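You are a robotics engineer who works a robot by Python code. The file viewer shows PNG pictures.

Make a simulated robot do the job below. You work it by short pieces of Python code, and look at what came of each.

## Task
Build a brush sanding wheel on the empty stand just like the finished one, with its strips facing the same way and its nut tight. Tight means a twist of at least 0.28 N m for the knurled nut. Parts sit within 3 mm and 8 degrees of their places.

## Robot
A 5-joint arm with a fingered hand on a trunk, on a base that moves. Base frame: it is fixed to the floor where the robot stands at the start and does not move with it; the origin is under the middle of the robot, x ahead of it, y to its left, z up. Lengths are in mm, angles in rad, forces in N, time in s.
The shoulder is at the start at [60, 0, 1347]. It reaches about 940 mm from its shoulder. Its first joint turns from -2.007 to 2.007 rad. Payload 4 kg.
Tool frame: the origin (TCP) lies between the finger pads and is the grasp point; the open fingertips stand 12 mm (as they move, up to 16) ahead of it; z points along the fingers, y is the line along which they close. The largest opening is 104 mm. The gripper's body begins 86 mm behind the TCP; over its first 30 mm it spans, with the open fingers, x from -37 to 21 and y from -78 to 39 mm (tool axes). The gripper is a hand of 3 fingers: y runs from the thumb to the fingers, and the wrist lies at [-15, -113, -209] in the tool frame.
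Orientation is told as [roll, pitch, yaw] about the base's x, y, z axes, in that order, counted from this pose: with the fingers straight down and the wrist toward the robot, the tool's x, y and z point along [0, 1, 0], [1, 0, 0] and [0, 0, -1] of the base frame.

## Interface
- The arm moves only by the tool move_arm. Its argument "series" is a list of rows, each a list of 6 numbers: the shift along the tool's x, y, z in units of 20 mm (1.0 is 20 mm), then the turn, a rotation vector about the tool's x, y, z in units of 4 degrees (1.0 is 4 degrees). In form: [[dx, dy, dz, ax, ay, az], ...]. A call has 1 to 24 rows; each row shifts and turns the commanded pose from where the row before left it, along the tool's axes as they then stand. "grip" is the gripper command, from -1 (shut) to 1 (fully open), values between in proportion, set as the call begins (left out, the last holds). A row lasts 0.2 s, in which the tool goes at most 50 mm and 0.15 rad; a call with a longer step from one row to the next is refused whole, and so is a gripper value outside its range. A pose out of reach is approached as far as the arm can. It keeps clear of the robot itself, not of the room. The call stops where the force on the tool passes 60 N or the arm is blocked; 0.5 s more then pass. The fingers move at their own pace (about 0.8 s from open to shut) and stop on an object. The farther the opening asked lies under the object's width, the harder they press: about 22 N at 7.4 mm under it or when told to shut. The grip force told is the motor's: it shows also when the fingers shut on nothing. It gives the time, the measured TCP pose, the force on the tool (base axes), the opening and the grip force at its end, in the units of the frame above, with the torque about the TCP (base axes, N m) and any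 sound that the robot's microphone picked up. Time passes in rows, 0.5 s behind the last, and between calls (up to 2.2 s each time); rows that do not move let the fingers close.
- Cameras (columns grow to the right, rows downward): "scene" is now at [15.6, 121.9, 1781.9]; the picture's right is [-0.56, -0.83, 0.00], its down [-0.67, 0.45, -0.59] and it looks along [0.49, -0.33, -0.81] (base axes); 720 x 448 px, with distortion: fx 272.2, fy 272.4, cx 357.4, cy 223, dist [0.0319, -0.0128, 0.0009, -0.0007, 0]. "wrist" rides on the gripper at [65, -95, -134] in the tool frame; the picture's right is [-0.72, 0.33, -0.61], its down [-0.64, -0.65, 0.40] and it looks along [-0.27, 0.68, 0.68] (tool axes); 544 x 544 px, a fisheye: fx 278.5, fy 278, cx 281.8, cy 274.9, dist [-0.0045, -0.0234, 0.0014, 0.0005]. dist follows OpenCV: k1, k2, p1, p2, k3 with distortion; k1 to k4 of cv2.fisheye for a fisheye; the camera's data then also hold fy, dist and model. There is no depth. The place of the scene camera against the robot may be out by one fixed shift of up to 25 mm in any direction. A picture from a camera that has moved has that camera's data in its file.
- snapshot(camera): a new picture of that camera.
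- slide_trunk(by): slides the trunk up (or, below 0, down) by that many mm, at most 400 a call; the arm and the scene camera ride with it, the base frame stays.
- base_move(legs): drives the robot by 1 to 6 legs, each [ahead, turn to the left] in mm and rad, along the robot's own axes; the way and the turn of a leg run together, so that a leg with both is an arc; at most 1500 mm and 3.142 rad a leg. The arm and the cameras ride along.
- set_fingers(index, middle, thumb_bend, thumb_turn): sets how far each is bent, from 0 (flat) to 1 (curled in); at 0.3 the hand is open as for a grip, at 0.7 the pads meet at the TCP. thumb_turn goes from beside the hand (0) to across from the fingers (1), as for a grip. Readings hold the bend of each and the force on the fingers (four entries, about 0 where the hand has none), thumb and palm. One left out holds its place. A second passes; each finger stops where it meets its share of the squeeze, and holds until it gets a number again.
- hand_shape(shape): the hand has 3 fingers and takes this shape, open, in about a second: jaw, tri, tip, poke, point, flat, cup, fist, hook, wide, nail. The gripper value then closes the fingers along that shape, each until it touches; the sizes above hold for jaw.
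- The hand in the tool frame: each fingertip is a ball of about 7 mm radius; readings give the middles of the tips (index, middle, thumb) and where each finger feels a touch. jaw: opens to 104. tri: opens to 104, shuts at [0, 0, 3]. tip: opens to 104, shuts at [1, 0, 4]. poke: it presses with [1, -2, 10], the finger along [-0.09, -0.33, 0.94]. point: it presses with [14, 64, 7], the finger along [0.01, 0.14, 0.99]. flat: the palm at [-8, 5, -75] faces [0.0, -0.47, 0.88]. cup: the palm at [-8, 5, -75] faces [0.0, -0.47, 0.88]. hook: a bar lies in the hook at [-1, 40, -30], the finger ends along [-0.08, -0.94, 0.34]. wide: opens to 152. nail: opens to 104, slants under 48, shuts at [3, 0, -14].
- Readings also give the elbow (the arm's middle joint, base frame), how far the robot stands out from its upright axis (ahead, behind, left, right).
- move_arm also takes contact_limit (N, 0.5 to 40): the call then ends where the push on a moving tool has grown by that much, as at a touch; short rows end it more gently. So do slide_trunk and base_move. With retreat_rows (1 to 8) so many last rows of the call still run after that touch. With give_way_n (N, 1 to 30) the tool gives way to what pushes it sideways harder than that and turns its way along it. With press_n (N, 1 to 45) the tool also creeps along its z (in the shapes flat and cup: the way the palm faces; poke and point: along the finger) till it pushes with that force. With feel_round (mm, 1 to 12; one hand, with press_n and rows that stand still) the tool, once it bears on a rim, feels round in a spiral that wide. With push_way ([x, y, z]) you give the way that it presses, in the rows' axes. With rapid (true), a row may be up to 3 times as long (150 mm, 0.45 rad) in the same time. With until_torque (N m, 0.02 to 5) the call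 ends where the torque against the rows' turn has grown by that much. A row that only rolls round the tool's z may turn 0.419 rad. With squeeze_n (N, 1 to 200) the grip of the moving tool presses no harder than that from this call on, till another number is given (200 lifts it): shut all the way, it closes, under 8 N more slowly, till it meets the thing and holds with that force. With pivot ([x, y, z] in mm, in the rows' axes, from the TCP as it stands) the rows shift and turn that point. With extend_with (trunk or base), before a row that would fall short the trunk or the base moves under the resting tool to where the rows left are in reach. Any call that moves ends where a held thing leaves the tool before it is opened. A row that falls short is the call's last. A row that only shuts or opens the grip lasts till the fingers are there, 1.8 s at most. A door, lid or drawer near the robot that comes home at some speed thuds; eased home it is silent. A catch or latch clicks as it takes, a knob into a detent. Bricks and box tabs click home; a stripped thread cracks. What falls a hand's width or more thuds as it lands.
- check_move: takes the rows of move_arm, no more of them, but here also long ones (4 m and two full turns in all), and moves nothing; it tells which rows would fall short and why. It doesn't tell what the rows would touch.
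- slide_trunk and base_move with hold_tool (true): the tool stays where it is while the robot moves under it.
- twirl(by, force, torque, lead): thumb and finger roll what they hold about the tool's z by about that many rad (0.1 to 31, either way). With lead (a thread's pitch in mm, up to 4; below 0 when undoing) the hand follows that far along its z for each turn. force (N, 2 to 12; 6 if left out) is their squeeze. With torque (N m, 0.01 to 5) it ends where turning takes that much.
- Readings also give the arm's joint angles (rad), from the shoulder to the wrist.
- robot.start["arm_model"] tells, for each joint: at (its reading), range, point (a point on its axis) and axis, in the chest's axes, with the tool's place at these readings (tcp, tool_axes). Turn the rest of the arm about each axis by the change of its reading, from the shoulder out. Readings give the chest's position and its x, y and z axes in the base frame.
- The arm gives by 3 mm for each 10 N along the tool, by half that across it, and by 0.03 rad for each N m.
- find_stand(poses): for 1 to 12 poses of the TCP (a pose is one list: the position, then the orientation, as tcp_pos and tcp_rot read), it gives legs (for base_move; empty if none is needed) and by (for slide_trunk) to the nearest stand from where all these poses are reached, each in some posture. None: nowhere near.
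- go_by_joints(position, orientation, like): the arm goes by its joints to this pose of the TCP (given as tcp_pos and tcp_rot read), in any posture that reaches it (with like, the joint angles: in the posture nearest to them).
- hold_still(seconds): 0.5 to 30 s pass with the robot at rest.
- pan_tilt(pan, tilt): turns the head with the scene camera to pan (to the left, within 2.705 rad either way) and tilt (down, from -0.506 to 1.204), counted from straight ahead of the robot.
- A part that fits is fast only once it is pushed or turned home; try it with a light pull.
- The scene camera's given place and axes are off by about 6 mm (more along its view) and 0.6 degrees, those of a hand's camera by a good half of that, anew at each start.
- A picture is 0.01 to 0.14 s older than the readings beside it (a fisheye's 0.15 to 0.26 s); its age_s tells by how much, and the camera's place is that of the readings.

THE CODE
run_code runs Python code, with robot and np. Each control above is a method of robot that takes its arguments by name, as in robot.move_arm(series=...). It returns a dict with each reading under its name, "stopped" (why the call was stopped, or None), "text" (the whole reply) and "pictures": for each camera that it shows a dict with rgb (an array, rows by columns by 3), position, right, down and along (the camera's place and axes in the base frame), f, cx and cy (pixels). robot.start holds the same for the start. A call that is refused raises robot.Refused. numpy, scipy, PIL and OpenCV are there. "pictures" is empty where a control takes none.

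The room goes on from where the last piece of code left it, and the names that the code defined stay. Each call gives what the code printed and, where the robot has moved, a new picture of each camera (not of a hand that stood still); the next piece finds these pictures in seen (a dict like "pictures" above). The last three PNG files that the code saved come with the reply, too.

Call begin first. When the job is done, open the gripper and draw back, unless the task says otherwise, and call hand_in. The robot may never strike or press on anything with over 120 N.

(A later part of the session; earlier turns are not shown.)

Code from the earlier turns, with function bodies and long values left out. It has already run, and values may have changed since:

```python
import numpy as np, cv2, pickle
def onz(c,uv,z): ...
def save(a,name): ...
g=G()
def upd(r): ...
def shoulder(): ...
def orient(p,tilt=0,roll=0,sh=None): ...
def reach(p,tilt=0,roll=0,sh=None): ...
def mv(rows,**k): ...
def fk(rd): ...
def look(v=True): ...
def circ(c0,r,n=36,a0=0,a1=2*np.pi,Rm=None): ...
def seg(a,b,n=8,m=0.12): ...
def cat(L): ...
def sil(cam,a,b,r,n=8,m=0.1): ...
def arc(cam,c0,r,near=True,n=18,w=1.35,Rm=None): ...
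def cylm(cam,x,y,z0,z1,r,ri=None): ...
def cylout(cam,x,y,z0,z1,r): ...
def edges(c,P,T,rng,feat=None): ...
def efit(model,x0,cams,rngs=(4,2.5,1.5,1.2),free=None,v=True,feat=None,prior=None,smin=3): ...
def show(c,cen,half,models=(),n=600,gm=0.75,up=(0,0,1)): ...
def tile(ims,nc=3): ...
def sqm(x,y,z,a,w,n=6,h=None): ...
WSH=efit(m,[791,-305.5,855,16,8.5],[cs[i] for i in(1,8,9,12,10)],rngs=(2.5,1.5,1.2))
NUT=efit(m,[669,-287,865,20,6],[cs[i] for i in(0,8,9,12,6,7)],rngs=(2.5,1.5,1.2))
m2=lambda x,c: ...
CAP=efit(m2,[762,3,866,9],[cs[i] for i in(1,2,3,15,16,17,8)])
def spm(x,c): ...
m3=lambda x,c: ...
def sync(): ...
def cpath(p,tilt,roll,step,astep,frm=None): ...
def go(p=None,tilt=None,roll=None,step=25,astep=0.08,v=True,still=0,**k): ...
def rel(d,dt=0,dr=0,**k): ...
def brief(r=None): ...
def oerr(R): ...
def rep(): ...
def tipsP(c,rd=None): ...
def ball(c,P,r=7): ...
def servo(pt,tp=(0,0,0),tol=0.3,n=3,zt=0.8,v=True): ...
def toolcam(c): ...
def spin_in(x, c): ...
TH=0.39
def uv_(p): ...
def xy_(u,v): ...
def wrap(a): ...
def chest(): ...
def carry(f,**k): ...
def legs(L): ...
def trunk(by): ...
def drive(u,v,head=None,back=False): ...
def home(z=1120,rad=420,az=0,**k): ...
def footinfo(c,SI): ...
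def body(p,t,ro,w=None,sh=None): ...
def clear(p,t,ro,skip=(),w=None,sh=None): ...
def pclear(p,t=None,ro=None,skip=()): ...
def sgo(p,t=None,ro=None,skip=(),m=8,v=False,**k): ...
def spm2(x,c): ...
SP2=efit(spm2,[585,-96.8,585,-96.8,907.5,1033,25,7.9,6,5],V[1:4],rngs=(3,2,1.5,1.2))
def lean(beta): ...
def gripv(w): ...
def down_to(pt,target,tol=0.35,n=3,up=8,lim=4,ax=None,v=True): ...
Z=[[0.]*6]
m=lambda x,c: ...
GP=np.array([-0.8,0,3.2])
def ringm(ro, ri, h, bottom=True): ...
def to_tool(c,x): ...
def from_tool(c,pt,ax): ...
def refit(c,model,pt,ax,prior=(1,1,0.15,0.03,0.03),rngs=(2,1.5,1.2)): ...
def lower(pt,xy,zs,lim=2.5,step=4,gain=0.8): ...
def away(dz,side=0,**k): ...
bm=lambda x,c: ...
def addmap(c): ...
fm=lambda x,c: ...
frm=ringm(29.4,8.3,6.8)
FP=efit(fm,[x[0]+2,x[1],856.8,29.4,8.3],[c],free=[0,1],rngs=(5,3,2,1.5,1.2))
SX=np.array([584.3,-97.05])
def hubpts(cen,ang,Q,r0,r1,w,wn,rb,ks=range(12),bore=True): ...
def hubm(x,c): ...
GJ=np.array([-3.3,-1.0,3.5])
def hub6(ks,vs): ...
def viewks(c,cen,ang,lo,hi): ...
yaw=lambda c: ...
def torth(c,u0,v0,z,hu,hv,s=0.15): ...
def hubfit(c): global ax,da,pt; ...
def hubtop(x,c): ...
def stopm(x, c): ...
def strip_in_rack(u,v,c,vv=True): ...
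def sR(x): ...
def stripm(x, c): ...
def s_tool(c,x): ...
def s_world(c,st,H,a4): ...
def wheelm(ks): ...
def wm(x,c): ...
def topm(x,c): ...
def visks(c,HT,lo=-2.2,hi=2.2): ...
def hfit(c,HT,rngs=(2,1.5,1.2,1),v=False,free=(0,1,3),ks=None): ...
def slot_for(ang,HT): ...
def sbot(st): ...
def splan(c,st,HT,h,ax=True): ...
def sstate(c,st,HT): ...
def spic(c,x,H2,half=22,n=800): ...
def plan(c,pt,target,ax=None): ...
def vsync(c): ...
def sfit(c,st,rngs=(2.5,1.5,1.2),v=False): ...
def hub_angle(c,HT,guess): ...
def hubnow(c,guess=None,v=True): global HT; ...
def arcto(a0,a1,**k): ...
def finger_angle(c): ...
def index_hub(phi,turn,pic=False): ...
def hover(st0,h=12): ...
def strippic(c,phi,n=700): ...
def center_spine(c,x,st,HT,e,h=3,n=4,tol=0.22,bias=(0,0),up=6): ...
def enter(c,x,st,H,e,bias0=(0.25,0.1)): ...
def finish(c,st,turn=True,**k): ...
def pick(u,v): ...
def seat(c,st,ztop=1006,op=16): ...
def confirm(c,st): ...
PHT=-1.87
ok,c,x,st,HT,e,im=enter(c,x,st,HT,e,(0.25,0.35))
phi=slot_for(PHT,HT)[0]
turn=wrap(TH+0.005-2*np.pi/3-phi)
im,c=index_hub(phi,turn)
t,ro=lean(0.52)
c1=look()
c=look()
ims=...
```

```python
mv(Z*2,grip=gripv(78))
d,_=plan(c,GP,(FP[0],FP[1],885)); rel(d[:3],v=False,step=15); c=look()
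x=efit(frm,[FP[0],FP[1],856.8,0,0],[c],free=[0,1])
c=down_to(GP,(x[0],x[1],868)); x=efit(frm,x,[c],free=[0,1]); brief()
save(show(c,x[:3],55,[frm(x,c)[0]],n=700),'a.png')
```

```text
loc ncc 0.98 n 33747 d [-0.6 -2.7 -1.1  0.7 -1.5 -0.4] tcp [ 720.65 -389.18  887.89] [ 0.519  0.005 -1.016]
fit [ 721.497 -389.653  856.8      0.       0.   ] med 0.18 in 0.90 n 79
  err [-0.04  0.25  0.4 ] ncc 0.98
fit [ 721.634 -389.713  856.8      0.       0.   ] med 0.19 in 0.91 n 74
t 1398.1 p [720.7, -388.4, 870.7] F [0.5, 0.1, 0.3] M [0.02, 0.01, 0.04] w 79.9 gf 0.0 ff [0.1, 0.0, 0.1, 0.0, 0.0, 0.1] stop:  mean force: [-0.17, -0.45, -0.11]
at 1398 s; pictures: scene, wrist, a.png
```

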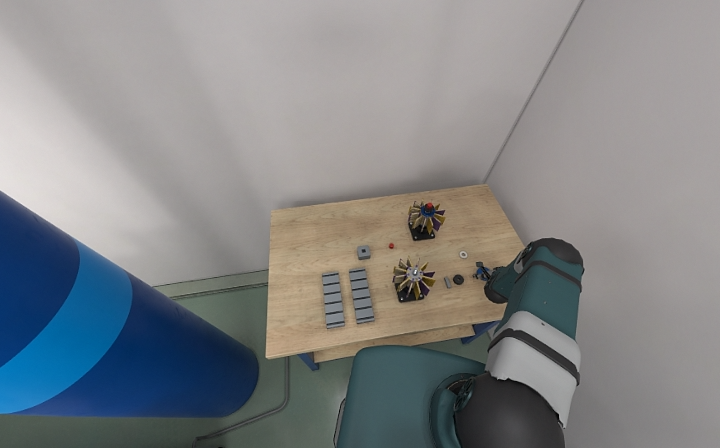

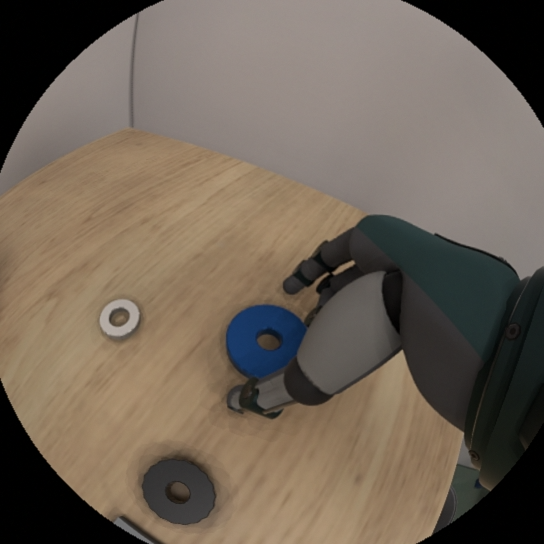

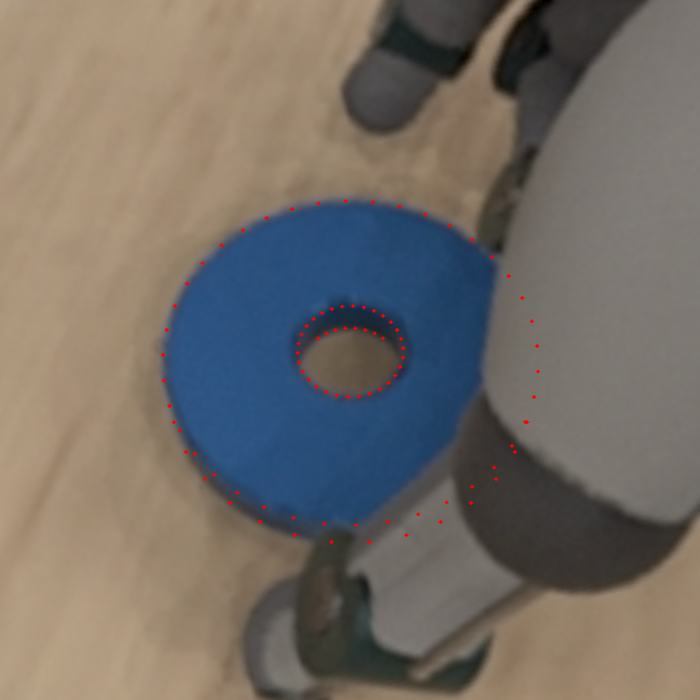

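```python
r=rel((0,0,-7),step=3,contact_limit=1.5,v=False)
r=rel((0,0,-5),step=1,contact_limit=1.5); c=look(); print('GP',c['vt'][0]+c['vt'][1]@GP); brief()
mv(Z*3,grip=gripv(64)); brief(); mv(Z*5,grip=-1,squeeze_n=14); brief()
c=look(); x=efit(frm,x,[c],prior=(1,1,0.15,0.03,0.03)); pt,ax=to_tool(c,x); print(pt,ax); a0=show(c,x[:3],55,[frm(x,c)[0]],n=600)
rel((0,0,25),step=5); c=look(); x,pt,ax=refit(c,frm,pt,ax); print(pt,ax); brief()
save(tile([a0,show(c,x[:3],55,[frm(x,c)[0]],n=600)],2),'a.png')
```

```text
t 1400.5 p [719.8, -386.7, 860.3] F [0.4, -0.4, -0.1] M [0.01, 0.01, 0.01] w 79.9 gf 0.1 ff [0.1, 0.1, 0.0, 0.0, 0.4, 0.1] stop: stopped in row 5: the force on the tool changed by as much as was aske touch: [None, None, [-4.9, -52.1, 11.4]]
loc ncc 0.98 n 29617 d [-0.2 -3.  -0.3  0.  -0.   0.1] tcp [ 720.75 -389.91  861.31] [ 0.518  0.005 -1.017]
GP [ 721.498 -389.431  858.137]
t 1401.0 p [719.8, -386.5, 860.4] F [-0.9, -0.2, 1.2] M [0.07, 0.04, -0.01] w 79.4 gf 0.1 ff [0.0, 0.0, 0.0, 0.0, 0.8, 0.0] stop:  mean force: [0.03, 0.05, 0.84] touch: [None, None, [-6.0, -51.6, 10.7]]
t 1402.7 p [718.8, -387.6, 862.5] F [-0.6, 0.4, 1.7] M [-0.02, 0.01, -0.04] w 56.1 gf 0.4 ff [1.3, 0.0, 0.1, 0.0, 2.3, 0.0] stop:  mean force: [0.02, 0.16, 1.72] touch: [[-2.7, 34.0, 7.6], None, [-2.8, -34.5, 9.4]]
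t 1404.2 p [718.6, -387.8, 862.5] F [0.5, 0.4, 1.0] M [0.06, 0.01, -0.01] w 51.4 gf 14.1 ff [14.7, 0.1, 0.1, 0.0, 15.5, 0.1] stop:  mean force: [-0.07, 0.46, 2.11] touch: [[0.0, 29.6, 4.2], None, [0.3, -29.9, 3.8]]
loc ncc 0.98 n 30200 d [-0.2 -3.  -0.2  0.3  0.1  0.1] tcp [ 720.57 -390.26  861.79] [ 0.519  0.005 -1.017]
fit [ 720.501 -388.782  856.812    0.007    0.007] med 0.19 in 0.86 n 84
[-1.848 -1.269  4.687] [ 0.498  0.004 -0.867]
t 1406.2 p [719.1, -387.2, 886.5] F [0.0, 0.1, -0.4] M [-0.03, 0.01, -0.04] w 51.4 gf 13.5 ff [13.8, 0.0, 0.0, 0.0, 13.9, 0.1] stop:  touch: [[-0.1, 28.9, 3.8], None, [-0.2, -29.0, 3.5]]
loc ncc 0.98 n 33324 d [ 0.1 -3.  -0.9 -0.3  0.1  0.1] tcp [ 720.34 -390.34  885.64] [ 0.518  0.004 -1.017]
fit [ 719.992 -389.015  880.687    0.004    0.005] med 0.22 in 0.88 n 84
[-2.101 -1.288  4.507] [ 0.497  0.002 -0.868]
t 1406.7 p [719.2, -387.1, 886.4] F [0.4, -0.8, -1.5] M [0.01, 0.02, 0.0] w 51.4 gf 14.1 ff [13.8, 0.1, 0.0, 0.0, 13.7, 0.0] stop:  mean force: [0.05, 0.0, -0.7] touch: [[0.0, 29.0, 3.8], None, [0.1, -28.9, 3.0]]
at 1407 s; pictures: scene, wrist, a.png
```

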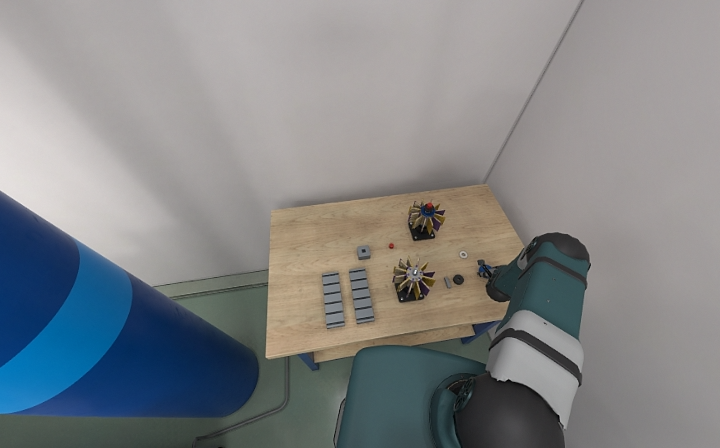

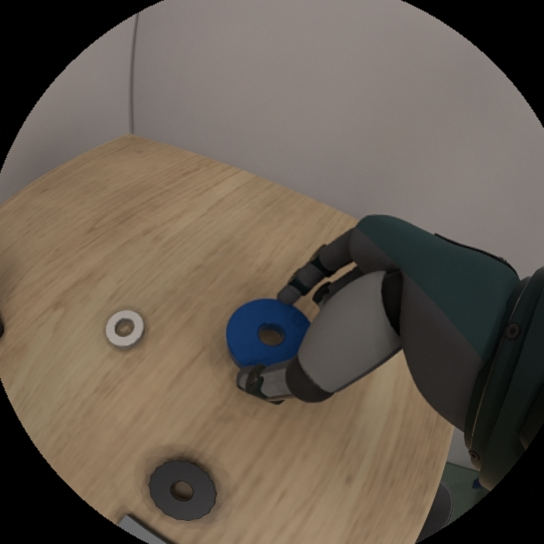

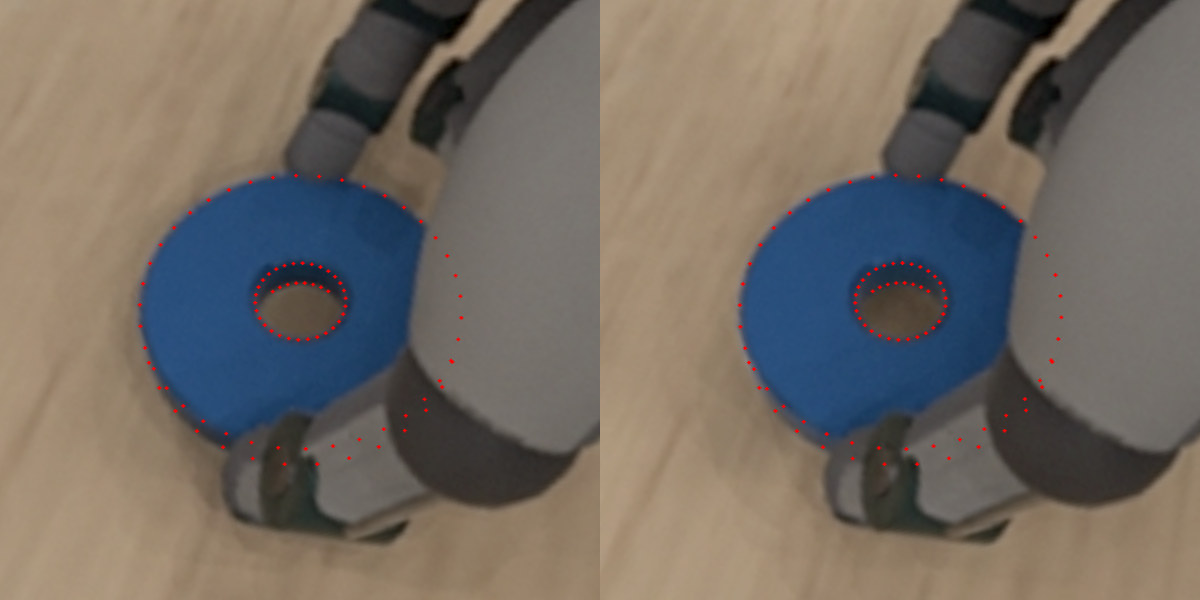

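```python
sgo((715,-380,1085)); sgo((585,-97,1085)); c=look(); x,pt,ax=refit(c,frm,pt,ax); print(pt,ax)
print(SP2, SX)
c=down_to(pt,np.r_[584.6,-97.2,1048],ax=ax); x,pt,ax=refit(c,frm,pt,ax); print(pt,ax); brief()
save(show(c,x[:3],55,[frm(x,c)[0],circ((584.6,-97.2,1033.4),6)[0]],n=800),'a.png')
```

```text
t 1412.4 p [584.9, -97.6, 1083.9] F [0.0, 1.5, -0.3] M [-0.01, 0.03, 0.01] w 18.2 gf 0.0 ff [0.0, 0.1, 0.0, 0.0, 0.0, 0.0] stop: stopped in row 13: the held thing left the tool; the commanded pose is heard: thud
loc ncc 0.98 n 16388 d [-0.2 -1.6 -0.8  1.5  0.5  0.8] tcp [ 585.38  -98.25 1083.96] [ 0.519 -0.001 -0.482]
fit [ 584.864  -97.357 1079.01     0.026    0.068] med 0.27 in 0.67 n 72
[-1.972 -0.876  4.576] [ 0.502  0.073 -0.862]
[ 584.597  -97.125  584.426  -97.18   909.241 1033.386   23.91     7.992    5.877    4.925] [584.3  -97.05]
t 1414.5 p [584.8, -97.5, 1083.9] F [0.4, 0.2, 0.2] M [0.01, -0.01, 0.03] w 0.1 gf 14.0 ff [0.1, 0.0, 0.0, 0.0, 0.0, 0.0] stop: stopped in row 1: the held thing left the tool; the commanded pose is 
fit [ 585.75   -96.446 1078.897    0.013    0.097] med 0.26 in 0.76 n 72
[-1.008 -0.554  5.124] [ 0.523  0.093 -0.847]
t 1415.0 p [584.8, -97.5, 1083.8] F [-0.2, -0.6, -0.2] M [-0.03, -0.03, 0.0] w 0.1 gf 13.6 ff [0.1, 0.0, 0.0, 0.0, 0.0, 0.1] stop:  mean force: [0.15, -0.12, -0.41]
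at 1415 s; pictures: scene, wrist, a.png
```

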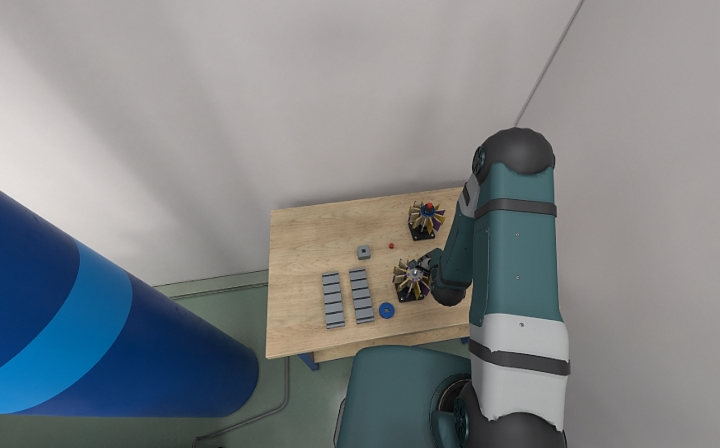

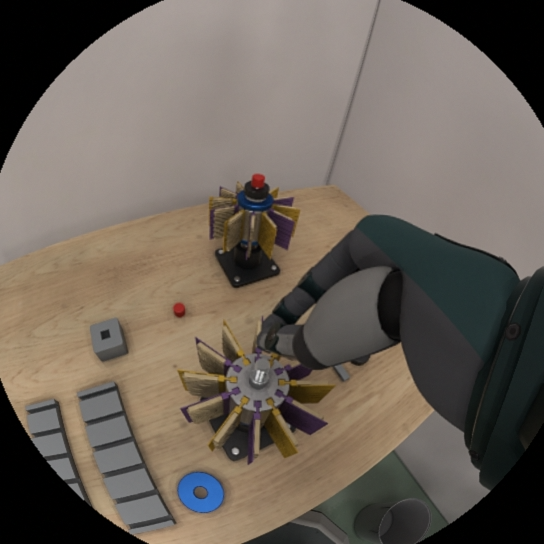

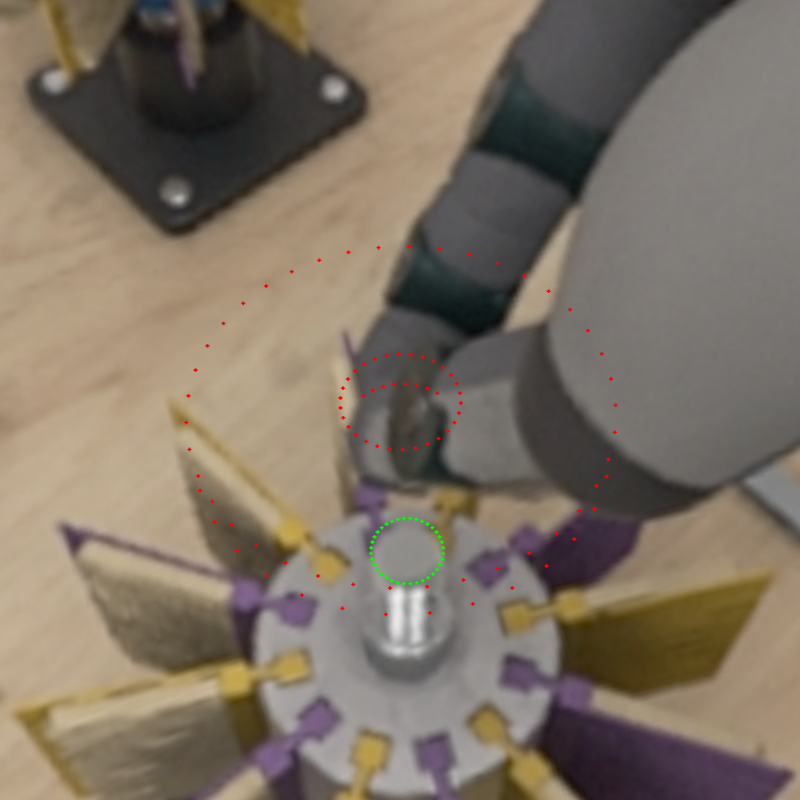

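```python
mv(Z*3,grip=gripv(70)); c=look(); vsync(c)
p0=onz(c,[201,492],857); print(p0)
x=efit(frm,[p0[0],p0[1],856.8,0,0],[c],free=[0,1]); FL=x.copy(); print(np.hypot(*(x[:2]-SX)), uv_(x))
hubnow(c); print(wrap(slot_for(TH-2*np.pi/3,HT)[0]))
save(tile([show(c,x[:3],110,[frm(x,c)[0]],n=800),show(c,HT[:3],90,[hubtop(HT,c)[0]],n=800)],2),'a.png')
```

```text
loc ncc 0.98 n 16308 d [-0.2 -1.7 -0.8  1.6  0.5  0.9] tcp [ 585.45  -98.21 1083.88] [ 0.519 -0.001 -0.481]
[478.683 -27.496 857.   ]
fit [477.927 -24.875 856.8     0.      0.   ] med 0.34 in 0.67 n 92
128.54722166746575 [ 432.582 -204.71 ]
  hub [583.696 -96.828 992.512  11.864] first guess 11.831
-1.7499461594183696
at 1417 s; pictures: scene, wrist, a.png
```

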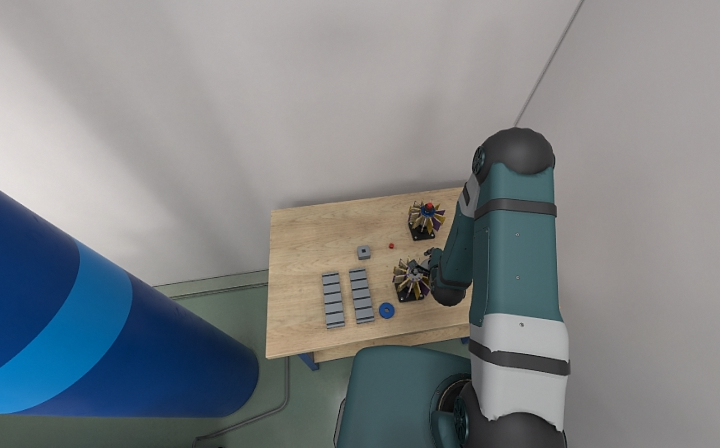

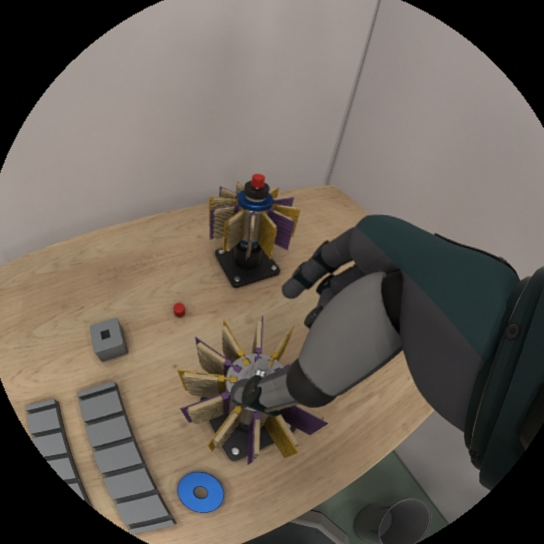

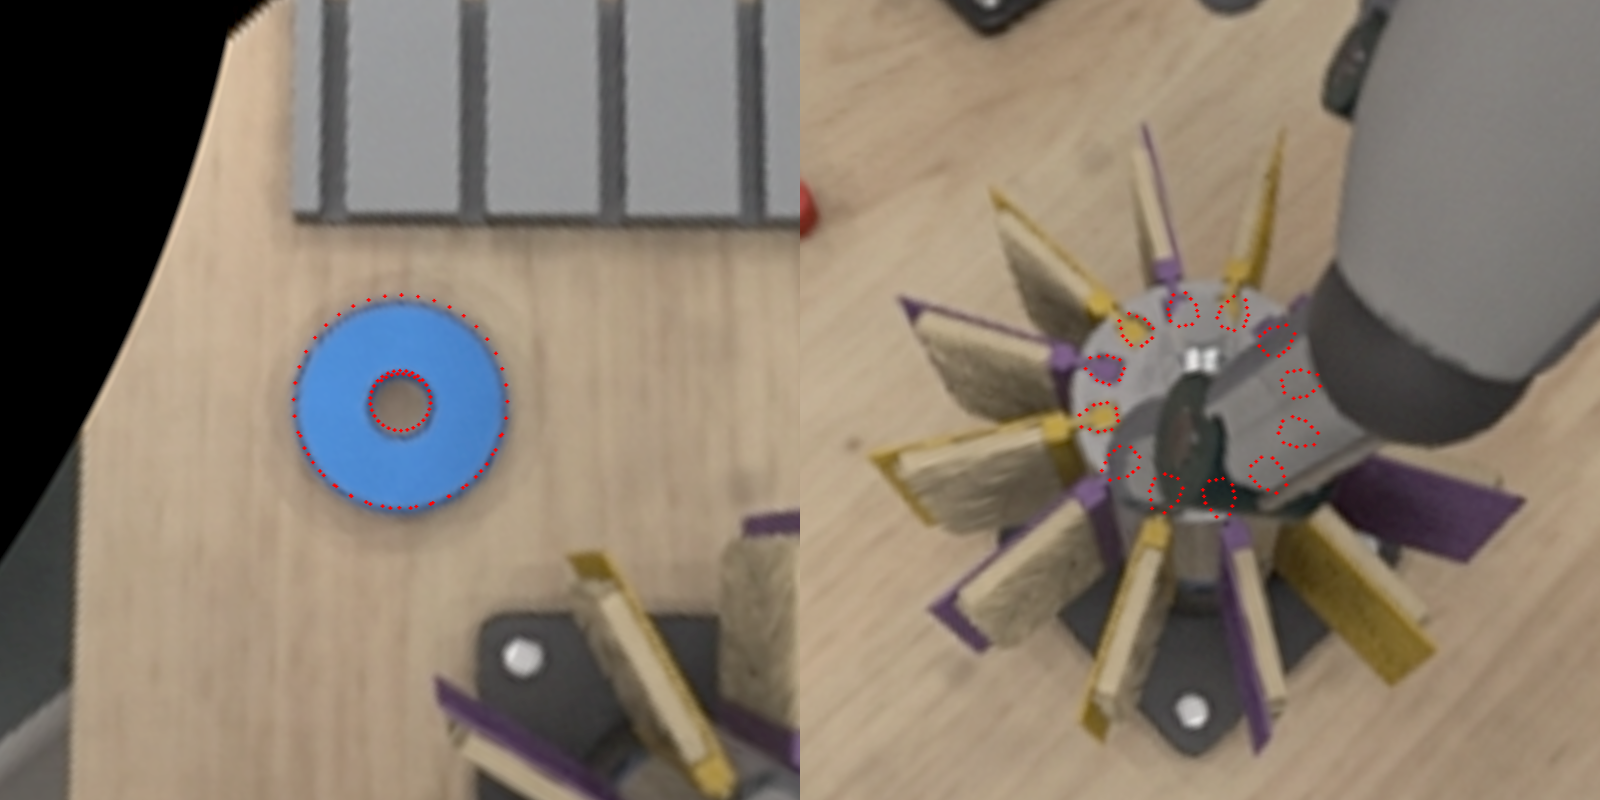

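```python
for i,c_ in enumerate(g.log):
    rd=c_.get('rd',{})
    if rd.get('shape') in('tip','nail','tri') and rd.get('gripper_force',0)>2 or (45<rd.get('gripper_width',0)<62 and rd.get('gripper_force',0)>2):
        print(i,rd['time_s'],rd['shape'],rd['tcp_pos'],rd['gripper_width'],rd['gripper_force'],rd['fingertips'],rd.get('touch'),rd.get('mean force'))
print(ball, tipsP if not callable(tipsP) else '')
```

```text
[1.1, -14.3, 3.6]] [-0.11, -0.03, -0.61]
88 351.2 tip [586.2, -98.7, 1050.0] 19.5 4.2 [[0.3, 17.4, 3.5], [-7.9, -2.5, -55.7], [1.6, -19.8, 3.1]] [[0.4, 12.4, 4.2], None, [0.7, -13.2, 4.0]] [-0.13, -0.61, -0.44]
89 353.5 tip [586.6, -98.3, 1025.6] 19.5 4.0 [[0.3, 17.4, 3.5], [-7.9, -2.5, -55.7], [1.6, -19.8, 3.1]] [[0.0, 12.2, 4.3], None, [0.6, -14.0, 3.5]] [-0.03, -0.24, -0.53]
90 354.8 tip [586.4, -98.3, 1023.0] 19.5 4.0 [[0.3, 17.4, 3.5], [-7.9, -2.5, -55.7], [1.6, -19.8, 3.1]] [[0.1, 12.1, 3.5], None, [1.3, -13.8, 3.3]] [-0.23, 0.21, -0.35]
91 356.6 tip [586.9, -101.0, 1011.7] 20.3 4.5 [[0.0, 16.0, 3.5], [-8.2, -3.2, -55.1], [1.6, -19.8, 3.1]] [[-0.5, 10.7, 3.5], None, [0.7, -14.6, 3.1]] [0.37, -0.52, -0.56]
92 358.7 tip [586.7, -99.7, 996.2] 20.4 3.7 [[0.0, 16.0, 3.5], [-8.2, -3.2, -55.1], [1.6, -19.8, 3.1]] [[-0.5, 10.3, 3.6], None, [0.4, -14.9, 3.0]] [0.04, -0.12, -0.57]
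93 361.0 tip [586.7, -99.7, 974.2] 19.8 3.7 [[0.0, 16.0, 3.5], [-8.2, -3.2, -55.1], [0.1, -21.0, 2.6]] [[0.2, 11.5, 3.2], None, [0.8, -14.6, 3.2]] [0.08, -0.31, -0.44]
94 363.6 tip [586.4, -99.5, 950.8] 17.9 4.0 [[0.2, 17.6, 5.4], [-7.4, -3.1, -55.9], [0.5, -20.1, 2.8]] [[-0.2, 11.6, 4.5], None, [1.3, -14.0, 2.8]] [0.68, 0.07, -0.12]
95 366.1 tip [585.7, -98.8, 928.9] 17.9 3.6 [[0.2, 17.6, 5.4], [-7.4, -3.1, -55.9], [0.5, -20.1, 2.8]] [[0.2, 12.4, 3.7], None, [0.4, -13.8, 3.8]] [0.6, 0.02, -0.08]
96 368.7 tip [586.9, -98.5, 920.3] 21.8 4.1 [[0.6, 16.1, 4.8], [-7.9, -2.3, -57.1], [-0.1, -20.2, 2.8]] [[-0.2, 10.6, 3.9], None, [0.5, -14.7, 3.0]] [0.13, 0.59, 0.2]
110 419.4 tip [1078.5, -236.1, 862.5] 50.7 14.4 [[1.0, 32.2, 3.9], [-8.6, -2.9, -59.4], [0.0, -35.2, 2.9]] [[0.1, 28.1, 3.6], None, [1.0, -31.0, 4.0]] [-0.4, -0.4, 1.36]
111 422.4 tip [1078.1, -236.2, 889.8] 50.7 13.7 [[0.4, 31.3, 4.0], [-8.6, -2.9, -59.4], [0.0, -35.2, 2.9]] [[-0.3, 27.7, 3.4], None, [1.8, -30.1, 2.8]] [0.28, 0.3, -0.61]
112 429.2 tip [719.4, -389.1, 918.0] 50.1 13.7 [[0.4, 31.3, 4.0], [-8.6, -2.9, -59.4], [-0.9, -34.7, 3.4]] [[-0.3, 27.8, 4.3], None, [-1.5, -29.6, 3.2]] [-0.03, 0.02, -0.63]
118 454.1 tip [1066.8, -361.6, 861.6] 50.3 14.4 [[0.6, 31.2, 4.1], [-8.7, -2.2, -59.2], [1.6, -35.7, 3.3]] [[-0.2, 26.6, 3.9], None, [-0.5, -31.7, 4.4]] [-0.06, 0.15, 2.02]
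119 457.1 tip [1068.1, -362.1, 891.6] 50.3 14.1 [[0.6, 31.2, 4.1], [-8.7, -2.2, -59.2], [1.6, -35.7, 3.3]] [[0.7, 26.7, 4.1], None, [-0.6, -31.7, 2.4]] [-0.24, -0.31, -0.35]
120 471.2 tip [781.4, -331.5, 1090.3] 50.1 14.0 [[0.6, 31.2, 4.1], [-8.7, -2.2, -59.2], [1.1, -34.6, 3.0]] [[-0.1, 26.7, 4.5], None, [0.3, -29.5, 3.5]] [-0.16, 0.47, -1.01]
121 475.4 tip [585.4, -97.3, 1075.2] 50.2 14.2 [[0.6, 31.2, 4.1], [-8.7, -2.2, -59.2], [2.2, -34.9, 3.6]] [[1.4, 27.4, 3.4], None, [0.5, -29.7, 2.8]] [-0.09, -0.3, -0.4]
122 475.9 tip [585.5, -97.0, 1074.9] 50.2 13.8 [[0.6, 31.2, 4.1], [-8.7, -2.2, -59.2], [2.2, -34.9, 3.6]] [[0.4, 26.3, 3.6], None, [0.6, -30.0, 2.6]] [0.16, -0.1, -0.53]
123 478.3 tip [585.8, -100.2, 1050.5] 50.2 13.7 [[0.6, 31.2, 4.1], [-8.7, -2.2, -59.2], [1.2, -35.9, 3.5]] [[0.1, 26.7, 3.6], None, [0.2, -30.0, 3.4]] [-0.44, -0.05, -0.63]
124 480.2 tip [586.9, -99.9, 1035.8] 50.2 14.2 [[0.6, 31.2, 4.1], [-8.7, -2.2, -59.2], [1.2, -35.9, 3.5]] [[0.2, 27.1, 3.8], None, [0.0, -30.2, 2.4]] [-0.21, -0.06, -0.32]
125 482.0 tip [585.1, -99.3, 1026.2] 50.2 13.5 [[0.6, 31.2, 4.1], [-8.7, -2.2, -59.2], [1.2, -35.9, 3.5]] [[-0.6, 27.0, 3.5], None, [0.1, -29.7, 3.5]] [-0.13, -0.21, -0.49]
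126 484.5 tip [586.1, -100.0, 1014.7] 50.2 13.7 [[0.6, 31.2, 4.1], [-8.7, -2.2, -59.2], [1.2, -35.9, 3.5]] [[0.1, 27.4, 3.9], None, [-0.5, -30.1, 2.8]] [0.42, 0.57, -0.56]
127 486.6 tip [585.8, -99.4, 995.1] 50.1 13.9 [[0.6, 31.2, 4.1], [-8.7, -2.2, -59.2], [1.2, -35.9, 3.5]] [[-0.5, 27.3, 4.2], None, [1.4, -29.6, 3.1]] [0.16, 0.06, -0.18]
128 488.9 tip [588.3, -98.8, 973.0] 50.2 13.8 [[0.6, 31.2, 4.1], [-8.7, -2.2, -59.2], [1.2, -35.9, 3.5]] [[-0.3, 27.8, 3.6], None, [1.4, -29.9, 3.2]] [0.7, 0.12, -1.03]
129 491.1 tip [585.9, -100.8, 954.0] 50.1 14.2 [[0.6, 31.2, 4.1], [-8.7, -2.2, -59.2], [1.2, -35.9, 3.5]] [[-0.1, 27.1, 4.3], None, [0.7, -30.1, 2.8]] [1.36, -0.83, -0.28]
130 493.0 tip [586.9, -99.6, 941.5] 50.0 14.4 [[0.6, 31.2, 4.1], [-8.7, -2.2, -59.2], [-0.4, -34.7, 3.5]] [[0.8, 26.6, 4.5], None, [-0.5, -29.5, 2.4]] [1.33, -0.08, -0.19]
131 495.3 tip [586.3, -98.9, 933.4] 50.1 14.0 [[0.3, 32.4, 3.8], [-8.7, -2.2, -59.2], [0.8, -34.6, 3.5]] [[0.9, 28.2, 3.7], None, [0.9, -29.0, 2.3]] [1.74, -1.18, 0.83]
142 526.7 jaw [784.5, -522.1, 899.2] 48.5 20.2 [[6.3, 31.9, 3.6], [-11.2, 32.9, 4.0], [0.3, -33.7, 3.3]] [[6.3, 29.0, 4.2], [-10.2, 29.3, 3.8], [0.0, -27.9, 3.6]] [-0.28, 0.37, -0.11]
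143 530.1 jaw [783.9, -520.1, 936.1] 48.2 19.9 [[6.3, 31.9, 3.6], [-11.2, 32.9, 4.0], [0.3, -33.7, 3.3]] [[5.1, 28.8, 3.9], [-10.1, 28.4, 3.5], [0.3, -28.0, 2.7]] [0.04, -0.3, -2.56]
144 532.8 jaw [769.3, -486.9, 1109.5] 48.1 19.8 [[6.3, 31.9, 3.6], [-11.2, 32.9, 4.0], [0.3, -33.7, 3.3]] [[4.7, 28.4, 4.0], [-9.6, 29.5, 3.6], [0.0, -28.6, 2.4]] [0.22, 0.27, -2.6]
145 538.2 jaw [581.3, -91.8, 1100.3] 48.2 20.2 [[6.5, 32.1, 3.3], [-10.0, 32.8, 4.2], [-0.5, -33.2, 2.6]] [[5.0, 28.3, 3.8], [-9.3, 29.3, 4.3], [-0.1, -27.8, 2.6]] [0.03, -0.2, -2.8]
146 538.7 jaw [581.4, -91.9, 1100.3] 48.1 20.4 [[6.5, 32.1, 3.3], [-10.0, 32.8, 4.2], [-0.5, -33.2, 2.6]] [[5.2, 29.4, 3.9], [-9.2, 28.7, 3.6], [-1.7, -27.6, 3.6]] [0.27, -0.22, -2.77]
147 540.9 jaw [585.5, -95.6, 1087.8] 48.1 20.1 [[6.5, 32.1, 3.3], [-10.0, 32.8, 4.2], [-0.5, -33.2, 2.6]] [[5.0, 29.1, 4.4], [-9.1, 28.8, 4.1], [-0.8, -27.2, 2.9]] [0.21, -0.01, -2.95]
148 542.8 jaw [586.2, -94.5, 1087.1] 48.2 19.8 [[6.5, 32.1, 3.3], [-10.0, 32.8, 4.2], [0.8, -33.3, 2.9]] [[4.1, 29.2, 3.9], [-8.5, 29.1, 3.8], [0.0, -28.2, 3.3]] [0.31, -0.24, -2.46]
149 544.9 jaw [585.1, -94.9, 1072.7] 48.4 20.1 [[6.5, 32.1, 3.3], [-10.8, 33.0, 4.3], [-0.1, -32.8, 3.1]] [[4.8, 29.1, 3.2], [-10.3, 29.3, 4.2], [-1.2, -28.3, 3.6]] [0.21, -0.18, -2.68]
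150 546.8 jaw [586.2, -94.9, 1064.3] 48.4 19.8 [[6.5, 32.1, 3.3], [-10.8, 33.0, 4.3], [-0.1, -32.8, 3.1]] [[5.0, 28.6, 3.7], [-10.5, 29.1, 3.8], [-1.4, -27.8, 3.1]] [0.0, -0.25, -2.48]
151 549.5 jaw [584.5, -94.3, 1050.7] 48.4 20.0 [[6.5, 32.1, 3.3], [-10.8, 33.0, 4.3], [-0.1, -32.8, 3.1]] [[5.4, 29.0, 4.4], [-9.3, 29.0, 4.8], [-1.1, -28.0, 3.2]] [0.36, -0.1, -2.89]
152 551.9 jaw [586.5, -94.8, 1034.1] 48.4 20.2 [[6.5, 32.1, 3.3], [-10.8, 33.0, 4.3], [-0.1, -32.8, 3.1]] [[4.5, 28.7, 4.5], [-9.1, 28.5, 4.0], [-1.2, -27.4, 3.4]] [-0.33, -0.09, -2.89]
153 554.4 jaw [585.5, -94.2, 1012.7] 48.3 19.9 [[6.5, 32.1, 3.3], [-10.8, 33.0, 4.3], [-0.1, -32.8, 3.1]] [[4.6, 28.2, 4.8], [-9.8, 28.7, 3.5], [-1.4, -27.9, 3.1]] [0.84, 0.19, -3.16]
154 556.9 jaw [585.8, -95.5, 997.2] 48.3 20.0 [[6.5, 32.1, 3.3], [-10.8, 33.0, 4.3], [-0.1, -32.8, 3.1]] [[4.5, 29.2, 4.0], [-9.4, 29.0, 3.8], [-0.4, -28.2, 2.4]] [0.86, 1.19, -2.51]
155 558.8 jaw [585.0, -94.9, 983.4] 48.3 19.9 [[6.5, 32.1, 3.3], [-10.8, 33.0, 4.3], [-0.1, -32.8, 3.1]] [[4.2, 28.5, 3.8], [-10.0, 29.8, 3.9], [-0.7, -28.7, 2.6]] [0.04, 0.18, -3.02]
156 561.1 jaw [584.9, -95.7, 983.3] 48.3 19.7 [[6.5, 32.1, 3.3], [-11.5, 32.7, 3.3], [-0.1, -32.8, 3.1]] [[4.4, 29.2, 3.5], [-9.6, 28.7, 4.3], [-0.1, -27.8, 2.8]] [1.64, 0.54, -1.99]
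441 1404.7 tip [718.6, -387.8, 862.5] 51.4 13.8 [[0.6, 32.6, 4.6], [-8.7, -2.0, -59.6], [0.6, -34.1, 3.2]] [[0.5, 27.8, 4.1], None, [0.1, -29.7, 4.4]] [0.1, 0.06, 2.31]
442 1406.7 tip [719.2, -387.1, 886.4] 51.4 14.1 [[0.6, 32.6, 4.6], [-8.7, -2.0, -59.6], [-0.6, -34.2, 3.0]] [[0.0, 29.0, 3.8], None, [0.1, -28.9, 3.0]] [0.05, 0.0, -0.7]
443 1413.3 tip [584.9, -97.6, 1083.9] 0.1 13.4 [[0.7, 5.8, 4.0], [-8.9, -3.5, -47.1], [0.4, -6.5, 2.9]] None [-0.18, -0.08, 0.13]
444 1413.8 tip [584.9, -97.6, 1083.9] 0.1 13.8 [[0.8, 3.6, 3.9], [-8.8, -3.0, -51.5], [0.2, -3.8, 3.2]] None [-0.26, -0.04, 0.22]
445 1415.0 tip [584.8, -97.5, 1083.8] 0.1 13.6 [[0.8, 3.6, 3.9], [-9.1, -1.8, -58.9], [0.2, -3.8, 3.2]] None [0.15, -0.12, -0.41]
<function ball at 0x7f84d4e47560>
at 1417 s; pictures: none, as the robot has not moved
```

```python
ims=[]
for i in [111,112,119,120,122,442]:
    c_=g.log[i]
    if 'vt' not in c_: print(i,'no vt'); continue
    x,p_,a_=refit(c_,frm,np.array([-2,-1.5,4.5]),np.array([0.497,0,-0.868]),prior=(3,3,3,0.1,0.1),rngs=(4,2.5,1.5,1.2)); up=np.array([0.497,0,-0.868]); hz=np.array([0.868,0,0.497])
    print(i,p_,a_,'up %.2f hz %.2f'%((p_-GP)@up,(p_-GP)@hz))
    ims.append(show(c_,x[:3],45,[frm(x,c_)[0]],n=500))
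save(tile(ims,3),'a.png')
for b in (0,-0.15,-0.3,-0.45,-0.6):
    t,ro=lean(b); P=(FL[0],FL[1],862)
    print(b,round(t,3),round(ro,3),clear(P,t,ro,skip=('racks',),w=78),round(reach(P,t,ro)[0]),orient(P,t,ro)[:,1])
```

```text
fit [1081.77  -235.344  886.177    0.008    0.006] med 0.18 in 0.83 n 86
111 [-2.041 -2.297  4.6  ] [ 0.497  0.009 -0.868] up -1.83 hz -0.38
fit [ 719.017 -390.092  912.319   -0.015   -0.   ] med 0.16 in 0.76 n 84
112 [-3.526 -1.905  4.965] [ 0.506 -0.01  -0.863] up -2.89 hz -1.49
fit [1071.681 -361.328  886.024   -0.005   -0.018] med 0.19 in 0.81 n 79
119 [-2.023 -2.563  5.709] [ 0.49  -0.013 -0.872] up -2.79 hz 0.19
fit [ 780.801 -329.124 1085.539   -0.014   -0.02 ] med 0.17 in 0.81 n 83
120 [-1.786 -2.715  5.535] [ 0.493 -0.019 -0.87 ] up -2.52 hz 0.30
fit [ 583.507  -94.753 1069.943    0.013    0.008] med 0.18 in 0.83 n 83
122 [-0.935 -3.029  4.704] [ 0.49   0.016 -0.871] up -1.37 hz 0.63
fit [ 719.701 -388.755  881.338    0.012    0.01 ] med 0.20 in 0.86 n 84
442 [-1.875 -1.665  3.888] [ 0.497  0.011 -0.868] up -1.13 hz -0.59
0 0.0 0.0 (np.float64(5.915966799066908), 'palm', 'wheel') 454 [ 0.916  0.401 -0.   ]
-0.15 0.015 -0.246 (np.float64(21.358311888379774), 'palm', 'wheel') 454 [0.805 0.593 0.   ]
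-0.3 0.057 -0.475 (np.float64(35.219840543569404), 'hand', 'wheel') 454 [0.668 0.744 0.   ]
-0.45 0.122 -0.676 (np.float64(44.79585626785902), 'fing', 'wheel') 456 [ 0.531  0.847 -0.   ]
-0.6 0.205 -0.849 (np.float64(40.10655334437621), 'thumb', 'wheel') 461 [0.409 0.912 0.   ]
at 1417 s; pictures: a.png
```

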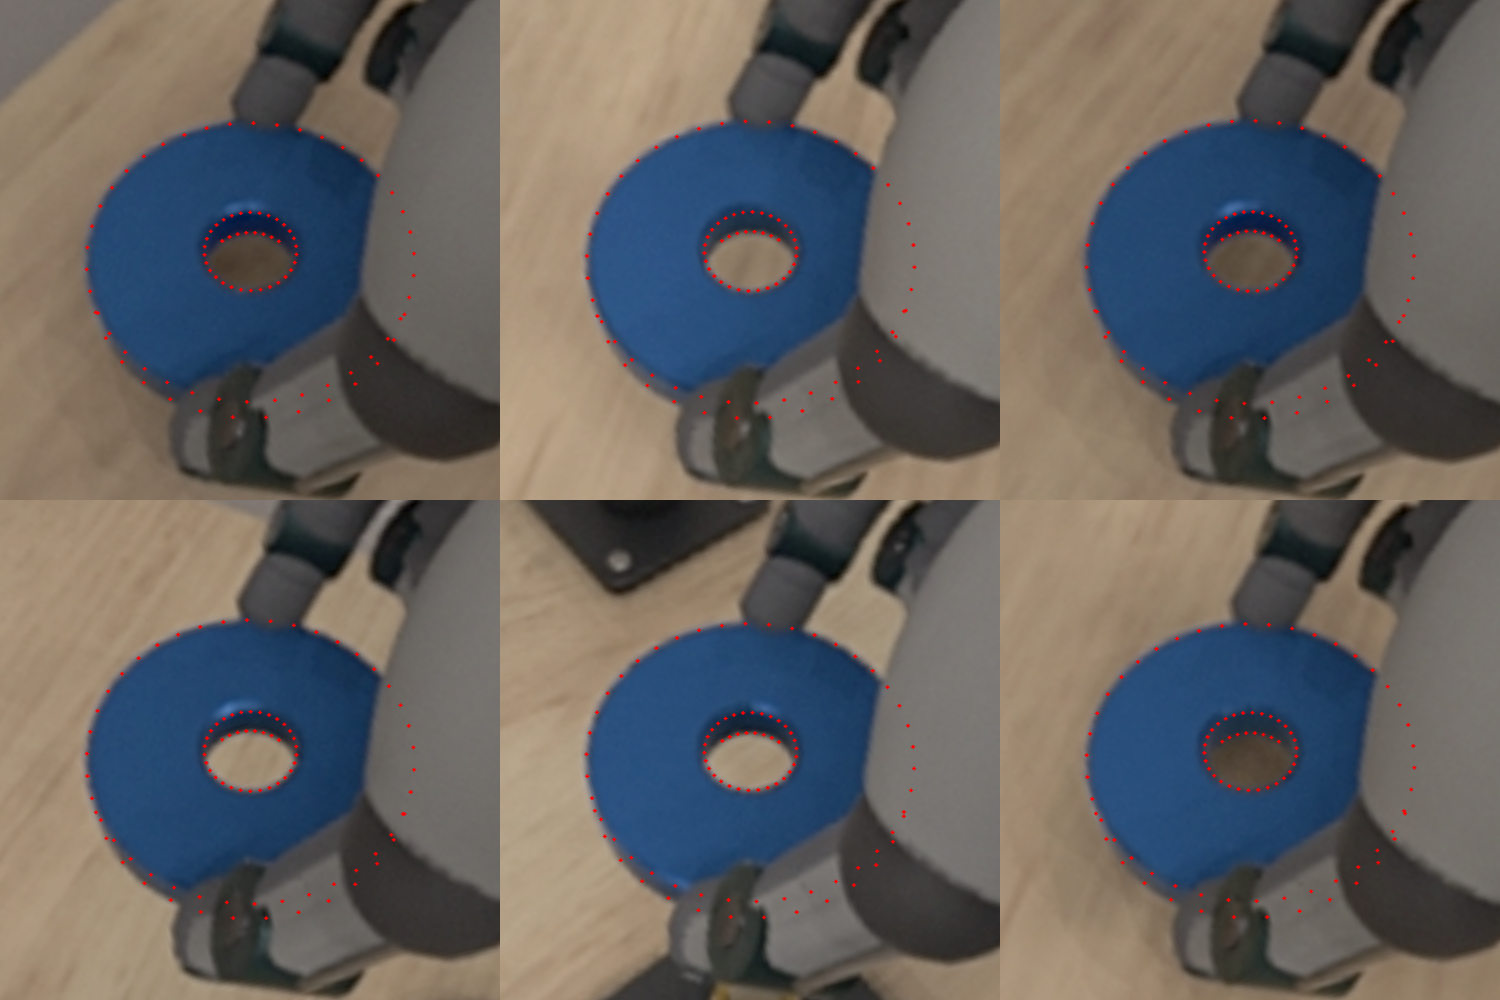

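```python
upd(robot.hand_shape(shape='jaw')); mv(Z*2,grip=gripv(74))
t,ro=lean(-0.09)
sgo((FL[0],FL[1],1084),t,ro); c=look()
d,_=plan(c,GJ,(FL[0],FL[1],940)); print(pclear(g.cmd[0]+d[:3],skip=('racks',))); rel(d[:3],step=10,contact_limit=2.5); c=look()
x=efit(frm,FL,[c],free=[0,1])
d,_=plan(c,GJ,(x[0],x[1],885)); print(pclear(g.cmd[0]+d[:3],skip=('racks',))); rel(d[:3],step=6,contact_limit=2.5); c=look()
x=efit(frm,x,[c],free=[0,1]); FL=x.copy()
save(show(c,x[:3],55,[frm(x,c)[0]],n=700),'a.png')
```

```text
loc ncc 0.97 n 14023 d [-1.6  1.2 -1.1  0.7 -1.7  2.6] tcp [ 475.23  -23.41 1083.16] [-0.09  -0.001  0.547]
((np.float64(19.75274709368967), 'palm', 'wheel'), np.float64(289.9556641755849), np.float64(386.3731006122011))
t 1429.7 p [479.2, -22.1, 943.0] F [-0.5, -0.2, -0.4] M [0.01, -0.01, 0.0] w 74.8 gf 0.0 ff [0.0, 0.0, 0.1, 0.0, 0.1, 0.0] stop: 
loc ncc 0.97 n 15392 d [-1.3  1.6 -3.2  1.5 -2.2  0.2] tcp [478.08 -20.9  942.08] [-0.089 -0.002  0.547]
fit [479.512 -26.832 856.8     0.      0.   ] med 0.23 in 0.79 n 92
((np.float64(13.312231282680443), 'palm', 'wheel'), np.float64(393.5967433473021), np.float64(430.71184164096246))
t 1432.7 p [480.9, -24.2, 888.1] F [0.4, -0.3, -0.1] M [-0.01, 0.04, 0.0] w 74.8 gf 0.1 ff [0.0, 0.1, 0.1, 0.0, 0.0, 0.1] stop: 
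loc ncc 0.96 n 11647 d [-2.3  2.1 -1.8  0.4 -3.9  1.5] tcp [479.39 -21.74 887.58] [-0.091 -0.002  0.546]
fit [479.892 -26.874 856.8     0.      0.   ] med 0.22 in 0.79 n 91
at 1433 s; pictures: scene, wrist, a.png
```

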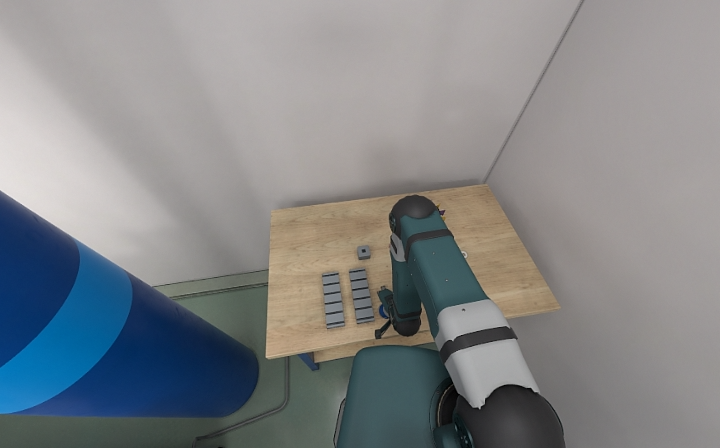

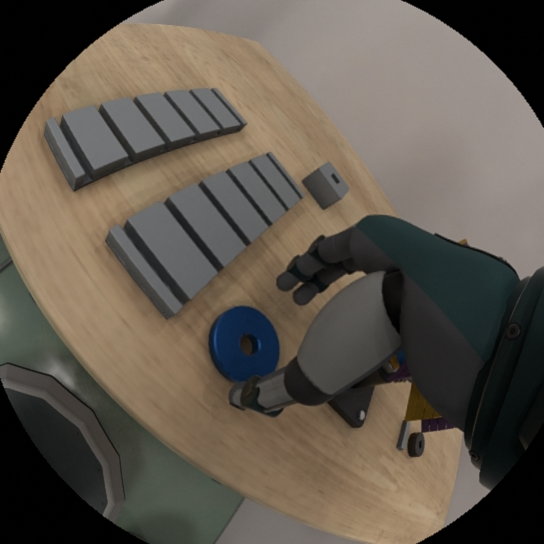

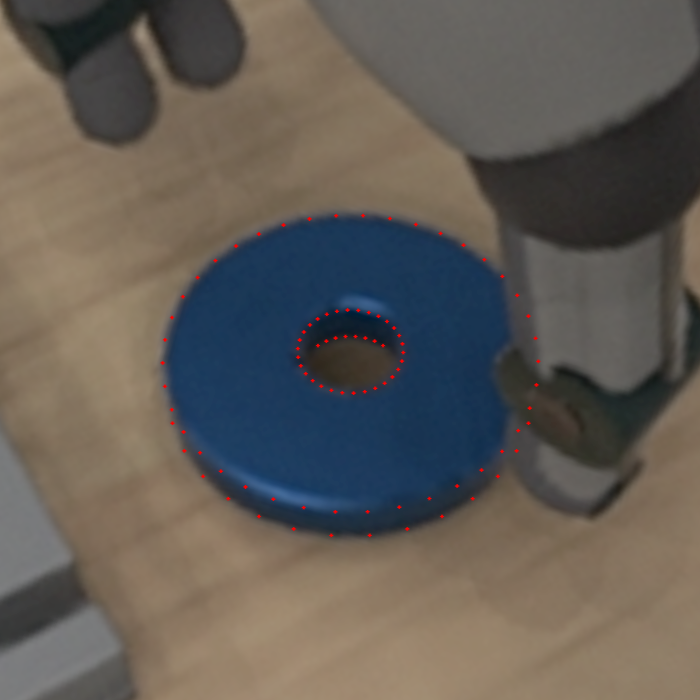

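```python
c=down_to(GJ,(x[0],x[1],868),lim=2.5); x=efit(frm,x,[c],free=[0,1]); brief()
r=rel((0,0,-6),step=3,contact_limit=2,v=False)
r=rel((0,0,-7),step=1,contact_limit=2.5); c=look(); print('GJ',c['vt'][0]+c['vt'][1]@GJ); brief(); print(g.r['fingertips'])
save(show(c,x[:3],55,[frm(x,c)[0]],n=700),'a.png')
```

```text
err [ 0.2   0.49 -0.37] ncc 0.96
  err [-0.33 -1.06  0.51] ncc 0.96
  err [-0.76  0.51  0.53] ncc 0.96
fit [480.107 -26.918 856.8     0.      0.   ] med 0.31 in 0.76 n 91
t 1440.0 p [480.6, -26.2, 872.9] F [0.0, -0.4, 0.3] M [0.01, -0.03, -0.03] w 74.8 gf 0.1 ff [0.0, 0.0, 0.0, 0.1, 0.0, 0.0] stop:  mean force: [0.13, -0.08, -0.54]
t 1442.6 p [480.0, -25.3, 861.6] F [0.1, -0.4, 1.1] M [0.02, -0.01, 0.0] w 74.8 gf 0.2 ff [0.4, 0.0, 0.0, 0.0, 0.0, 0.1] stop: stopped in row 6: the force on the tool changed by as much as was aske touch: [[9.8, 48.2, 10.9], None, None]
loc ncc 0.96 n 9886 d [-1.2  2.9 -1.   0.6 -1.6  0.5] tcp [479.04 -23.64 860.5 ] [-0.092 -0.003  0.544]
GJ [480.064 -27.239 857.316]
t 1443.1 p [480.0, -25.6, 861.6] F [0.6, 1.0, -0.1] M [0.0, -0.02, 0.0] w 74.8 gf 0.1 ff [0.4, 0.1, 0.0, 0.1, 0.0, 0.1] stop:  mean force: [0.07, 0.19, 0.32] touch: [[10.3, 48.1, 10.8], None, None]
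[[6.0, 44.4, 3.9], [-11.3, 43.5, 4.0], [-0.1, -45.0, 3.1]]
at 1443 s; pictures: scene, wrist, a.png
```

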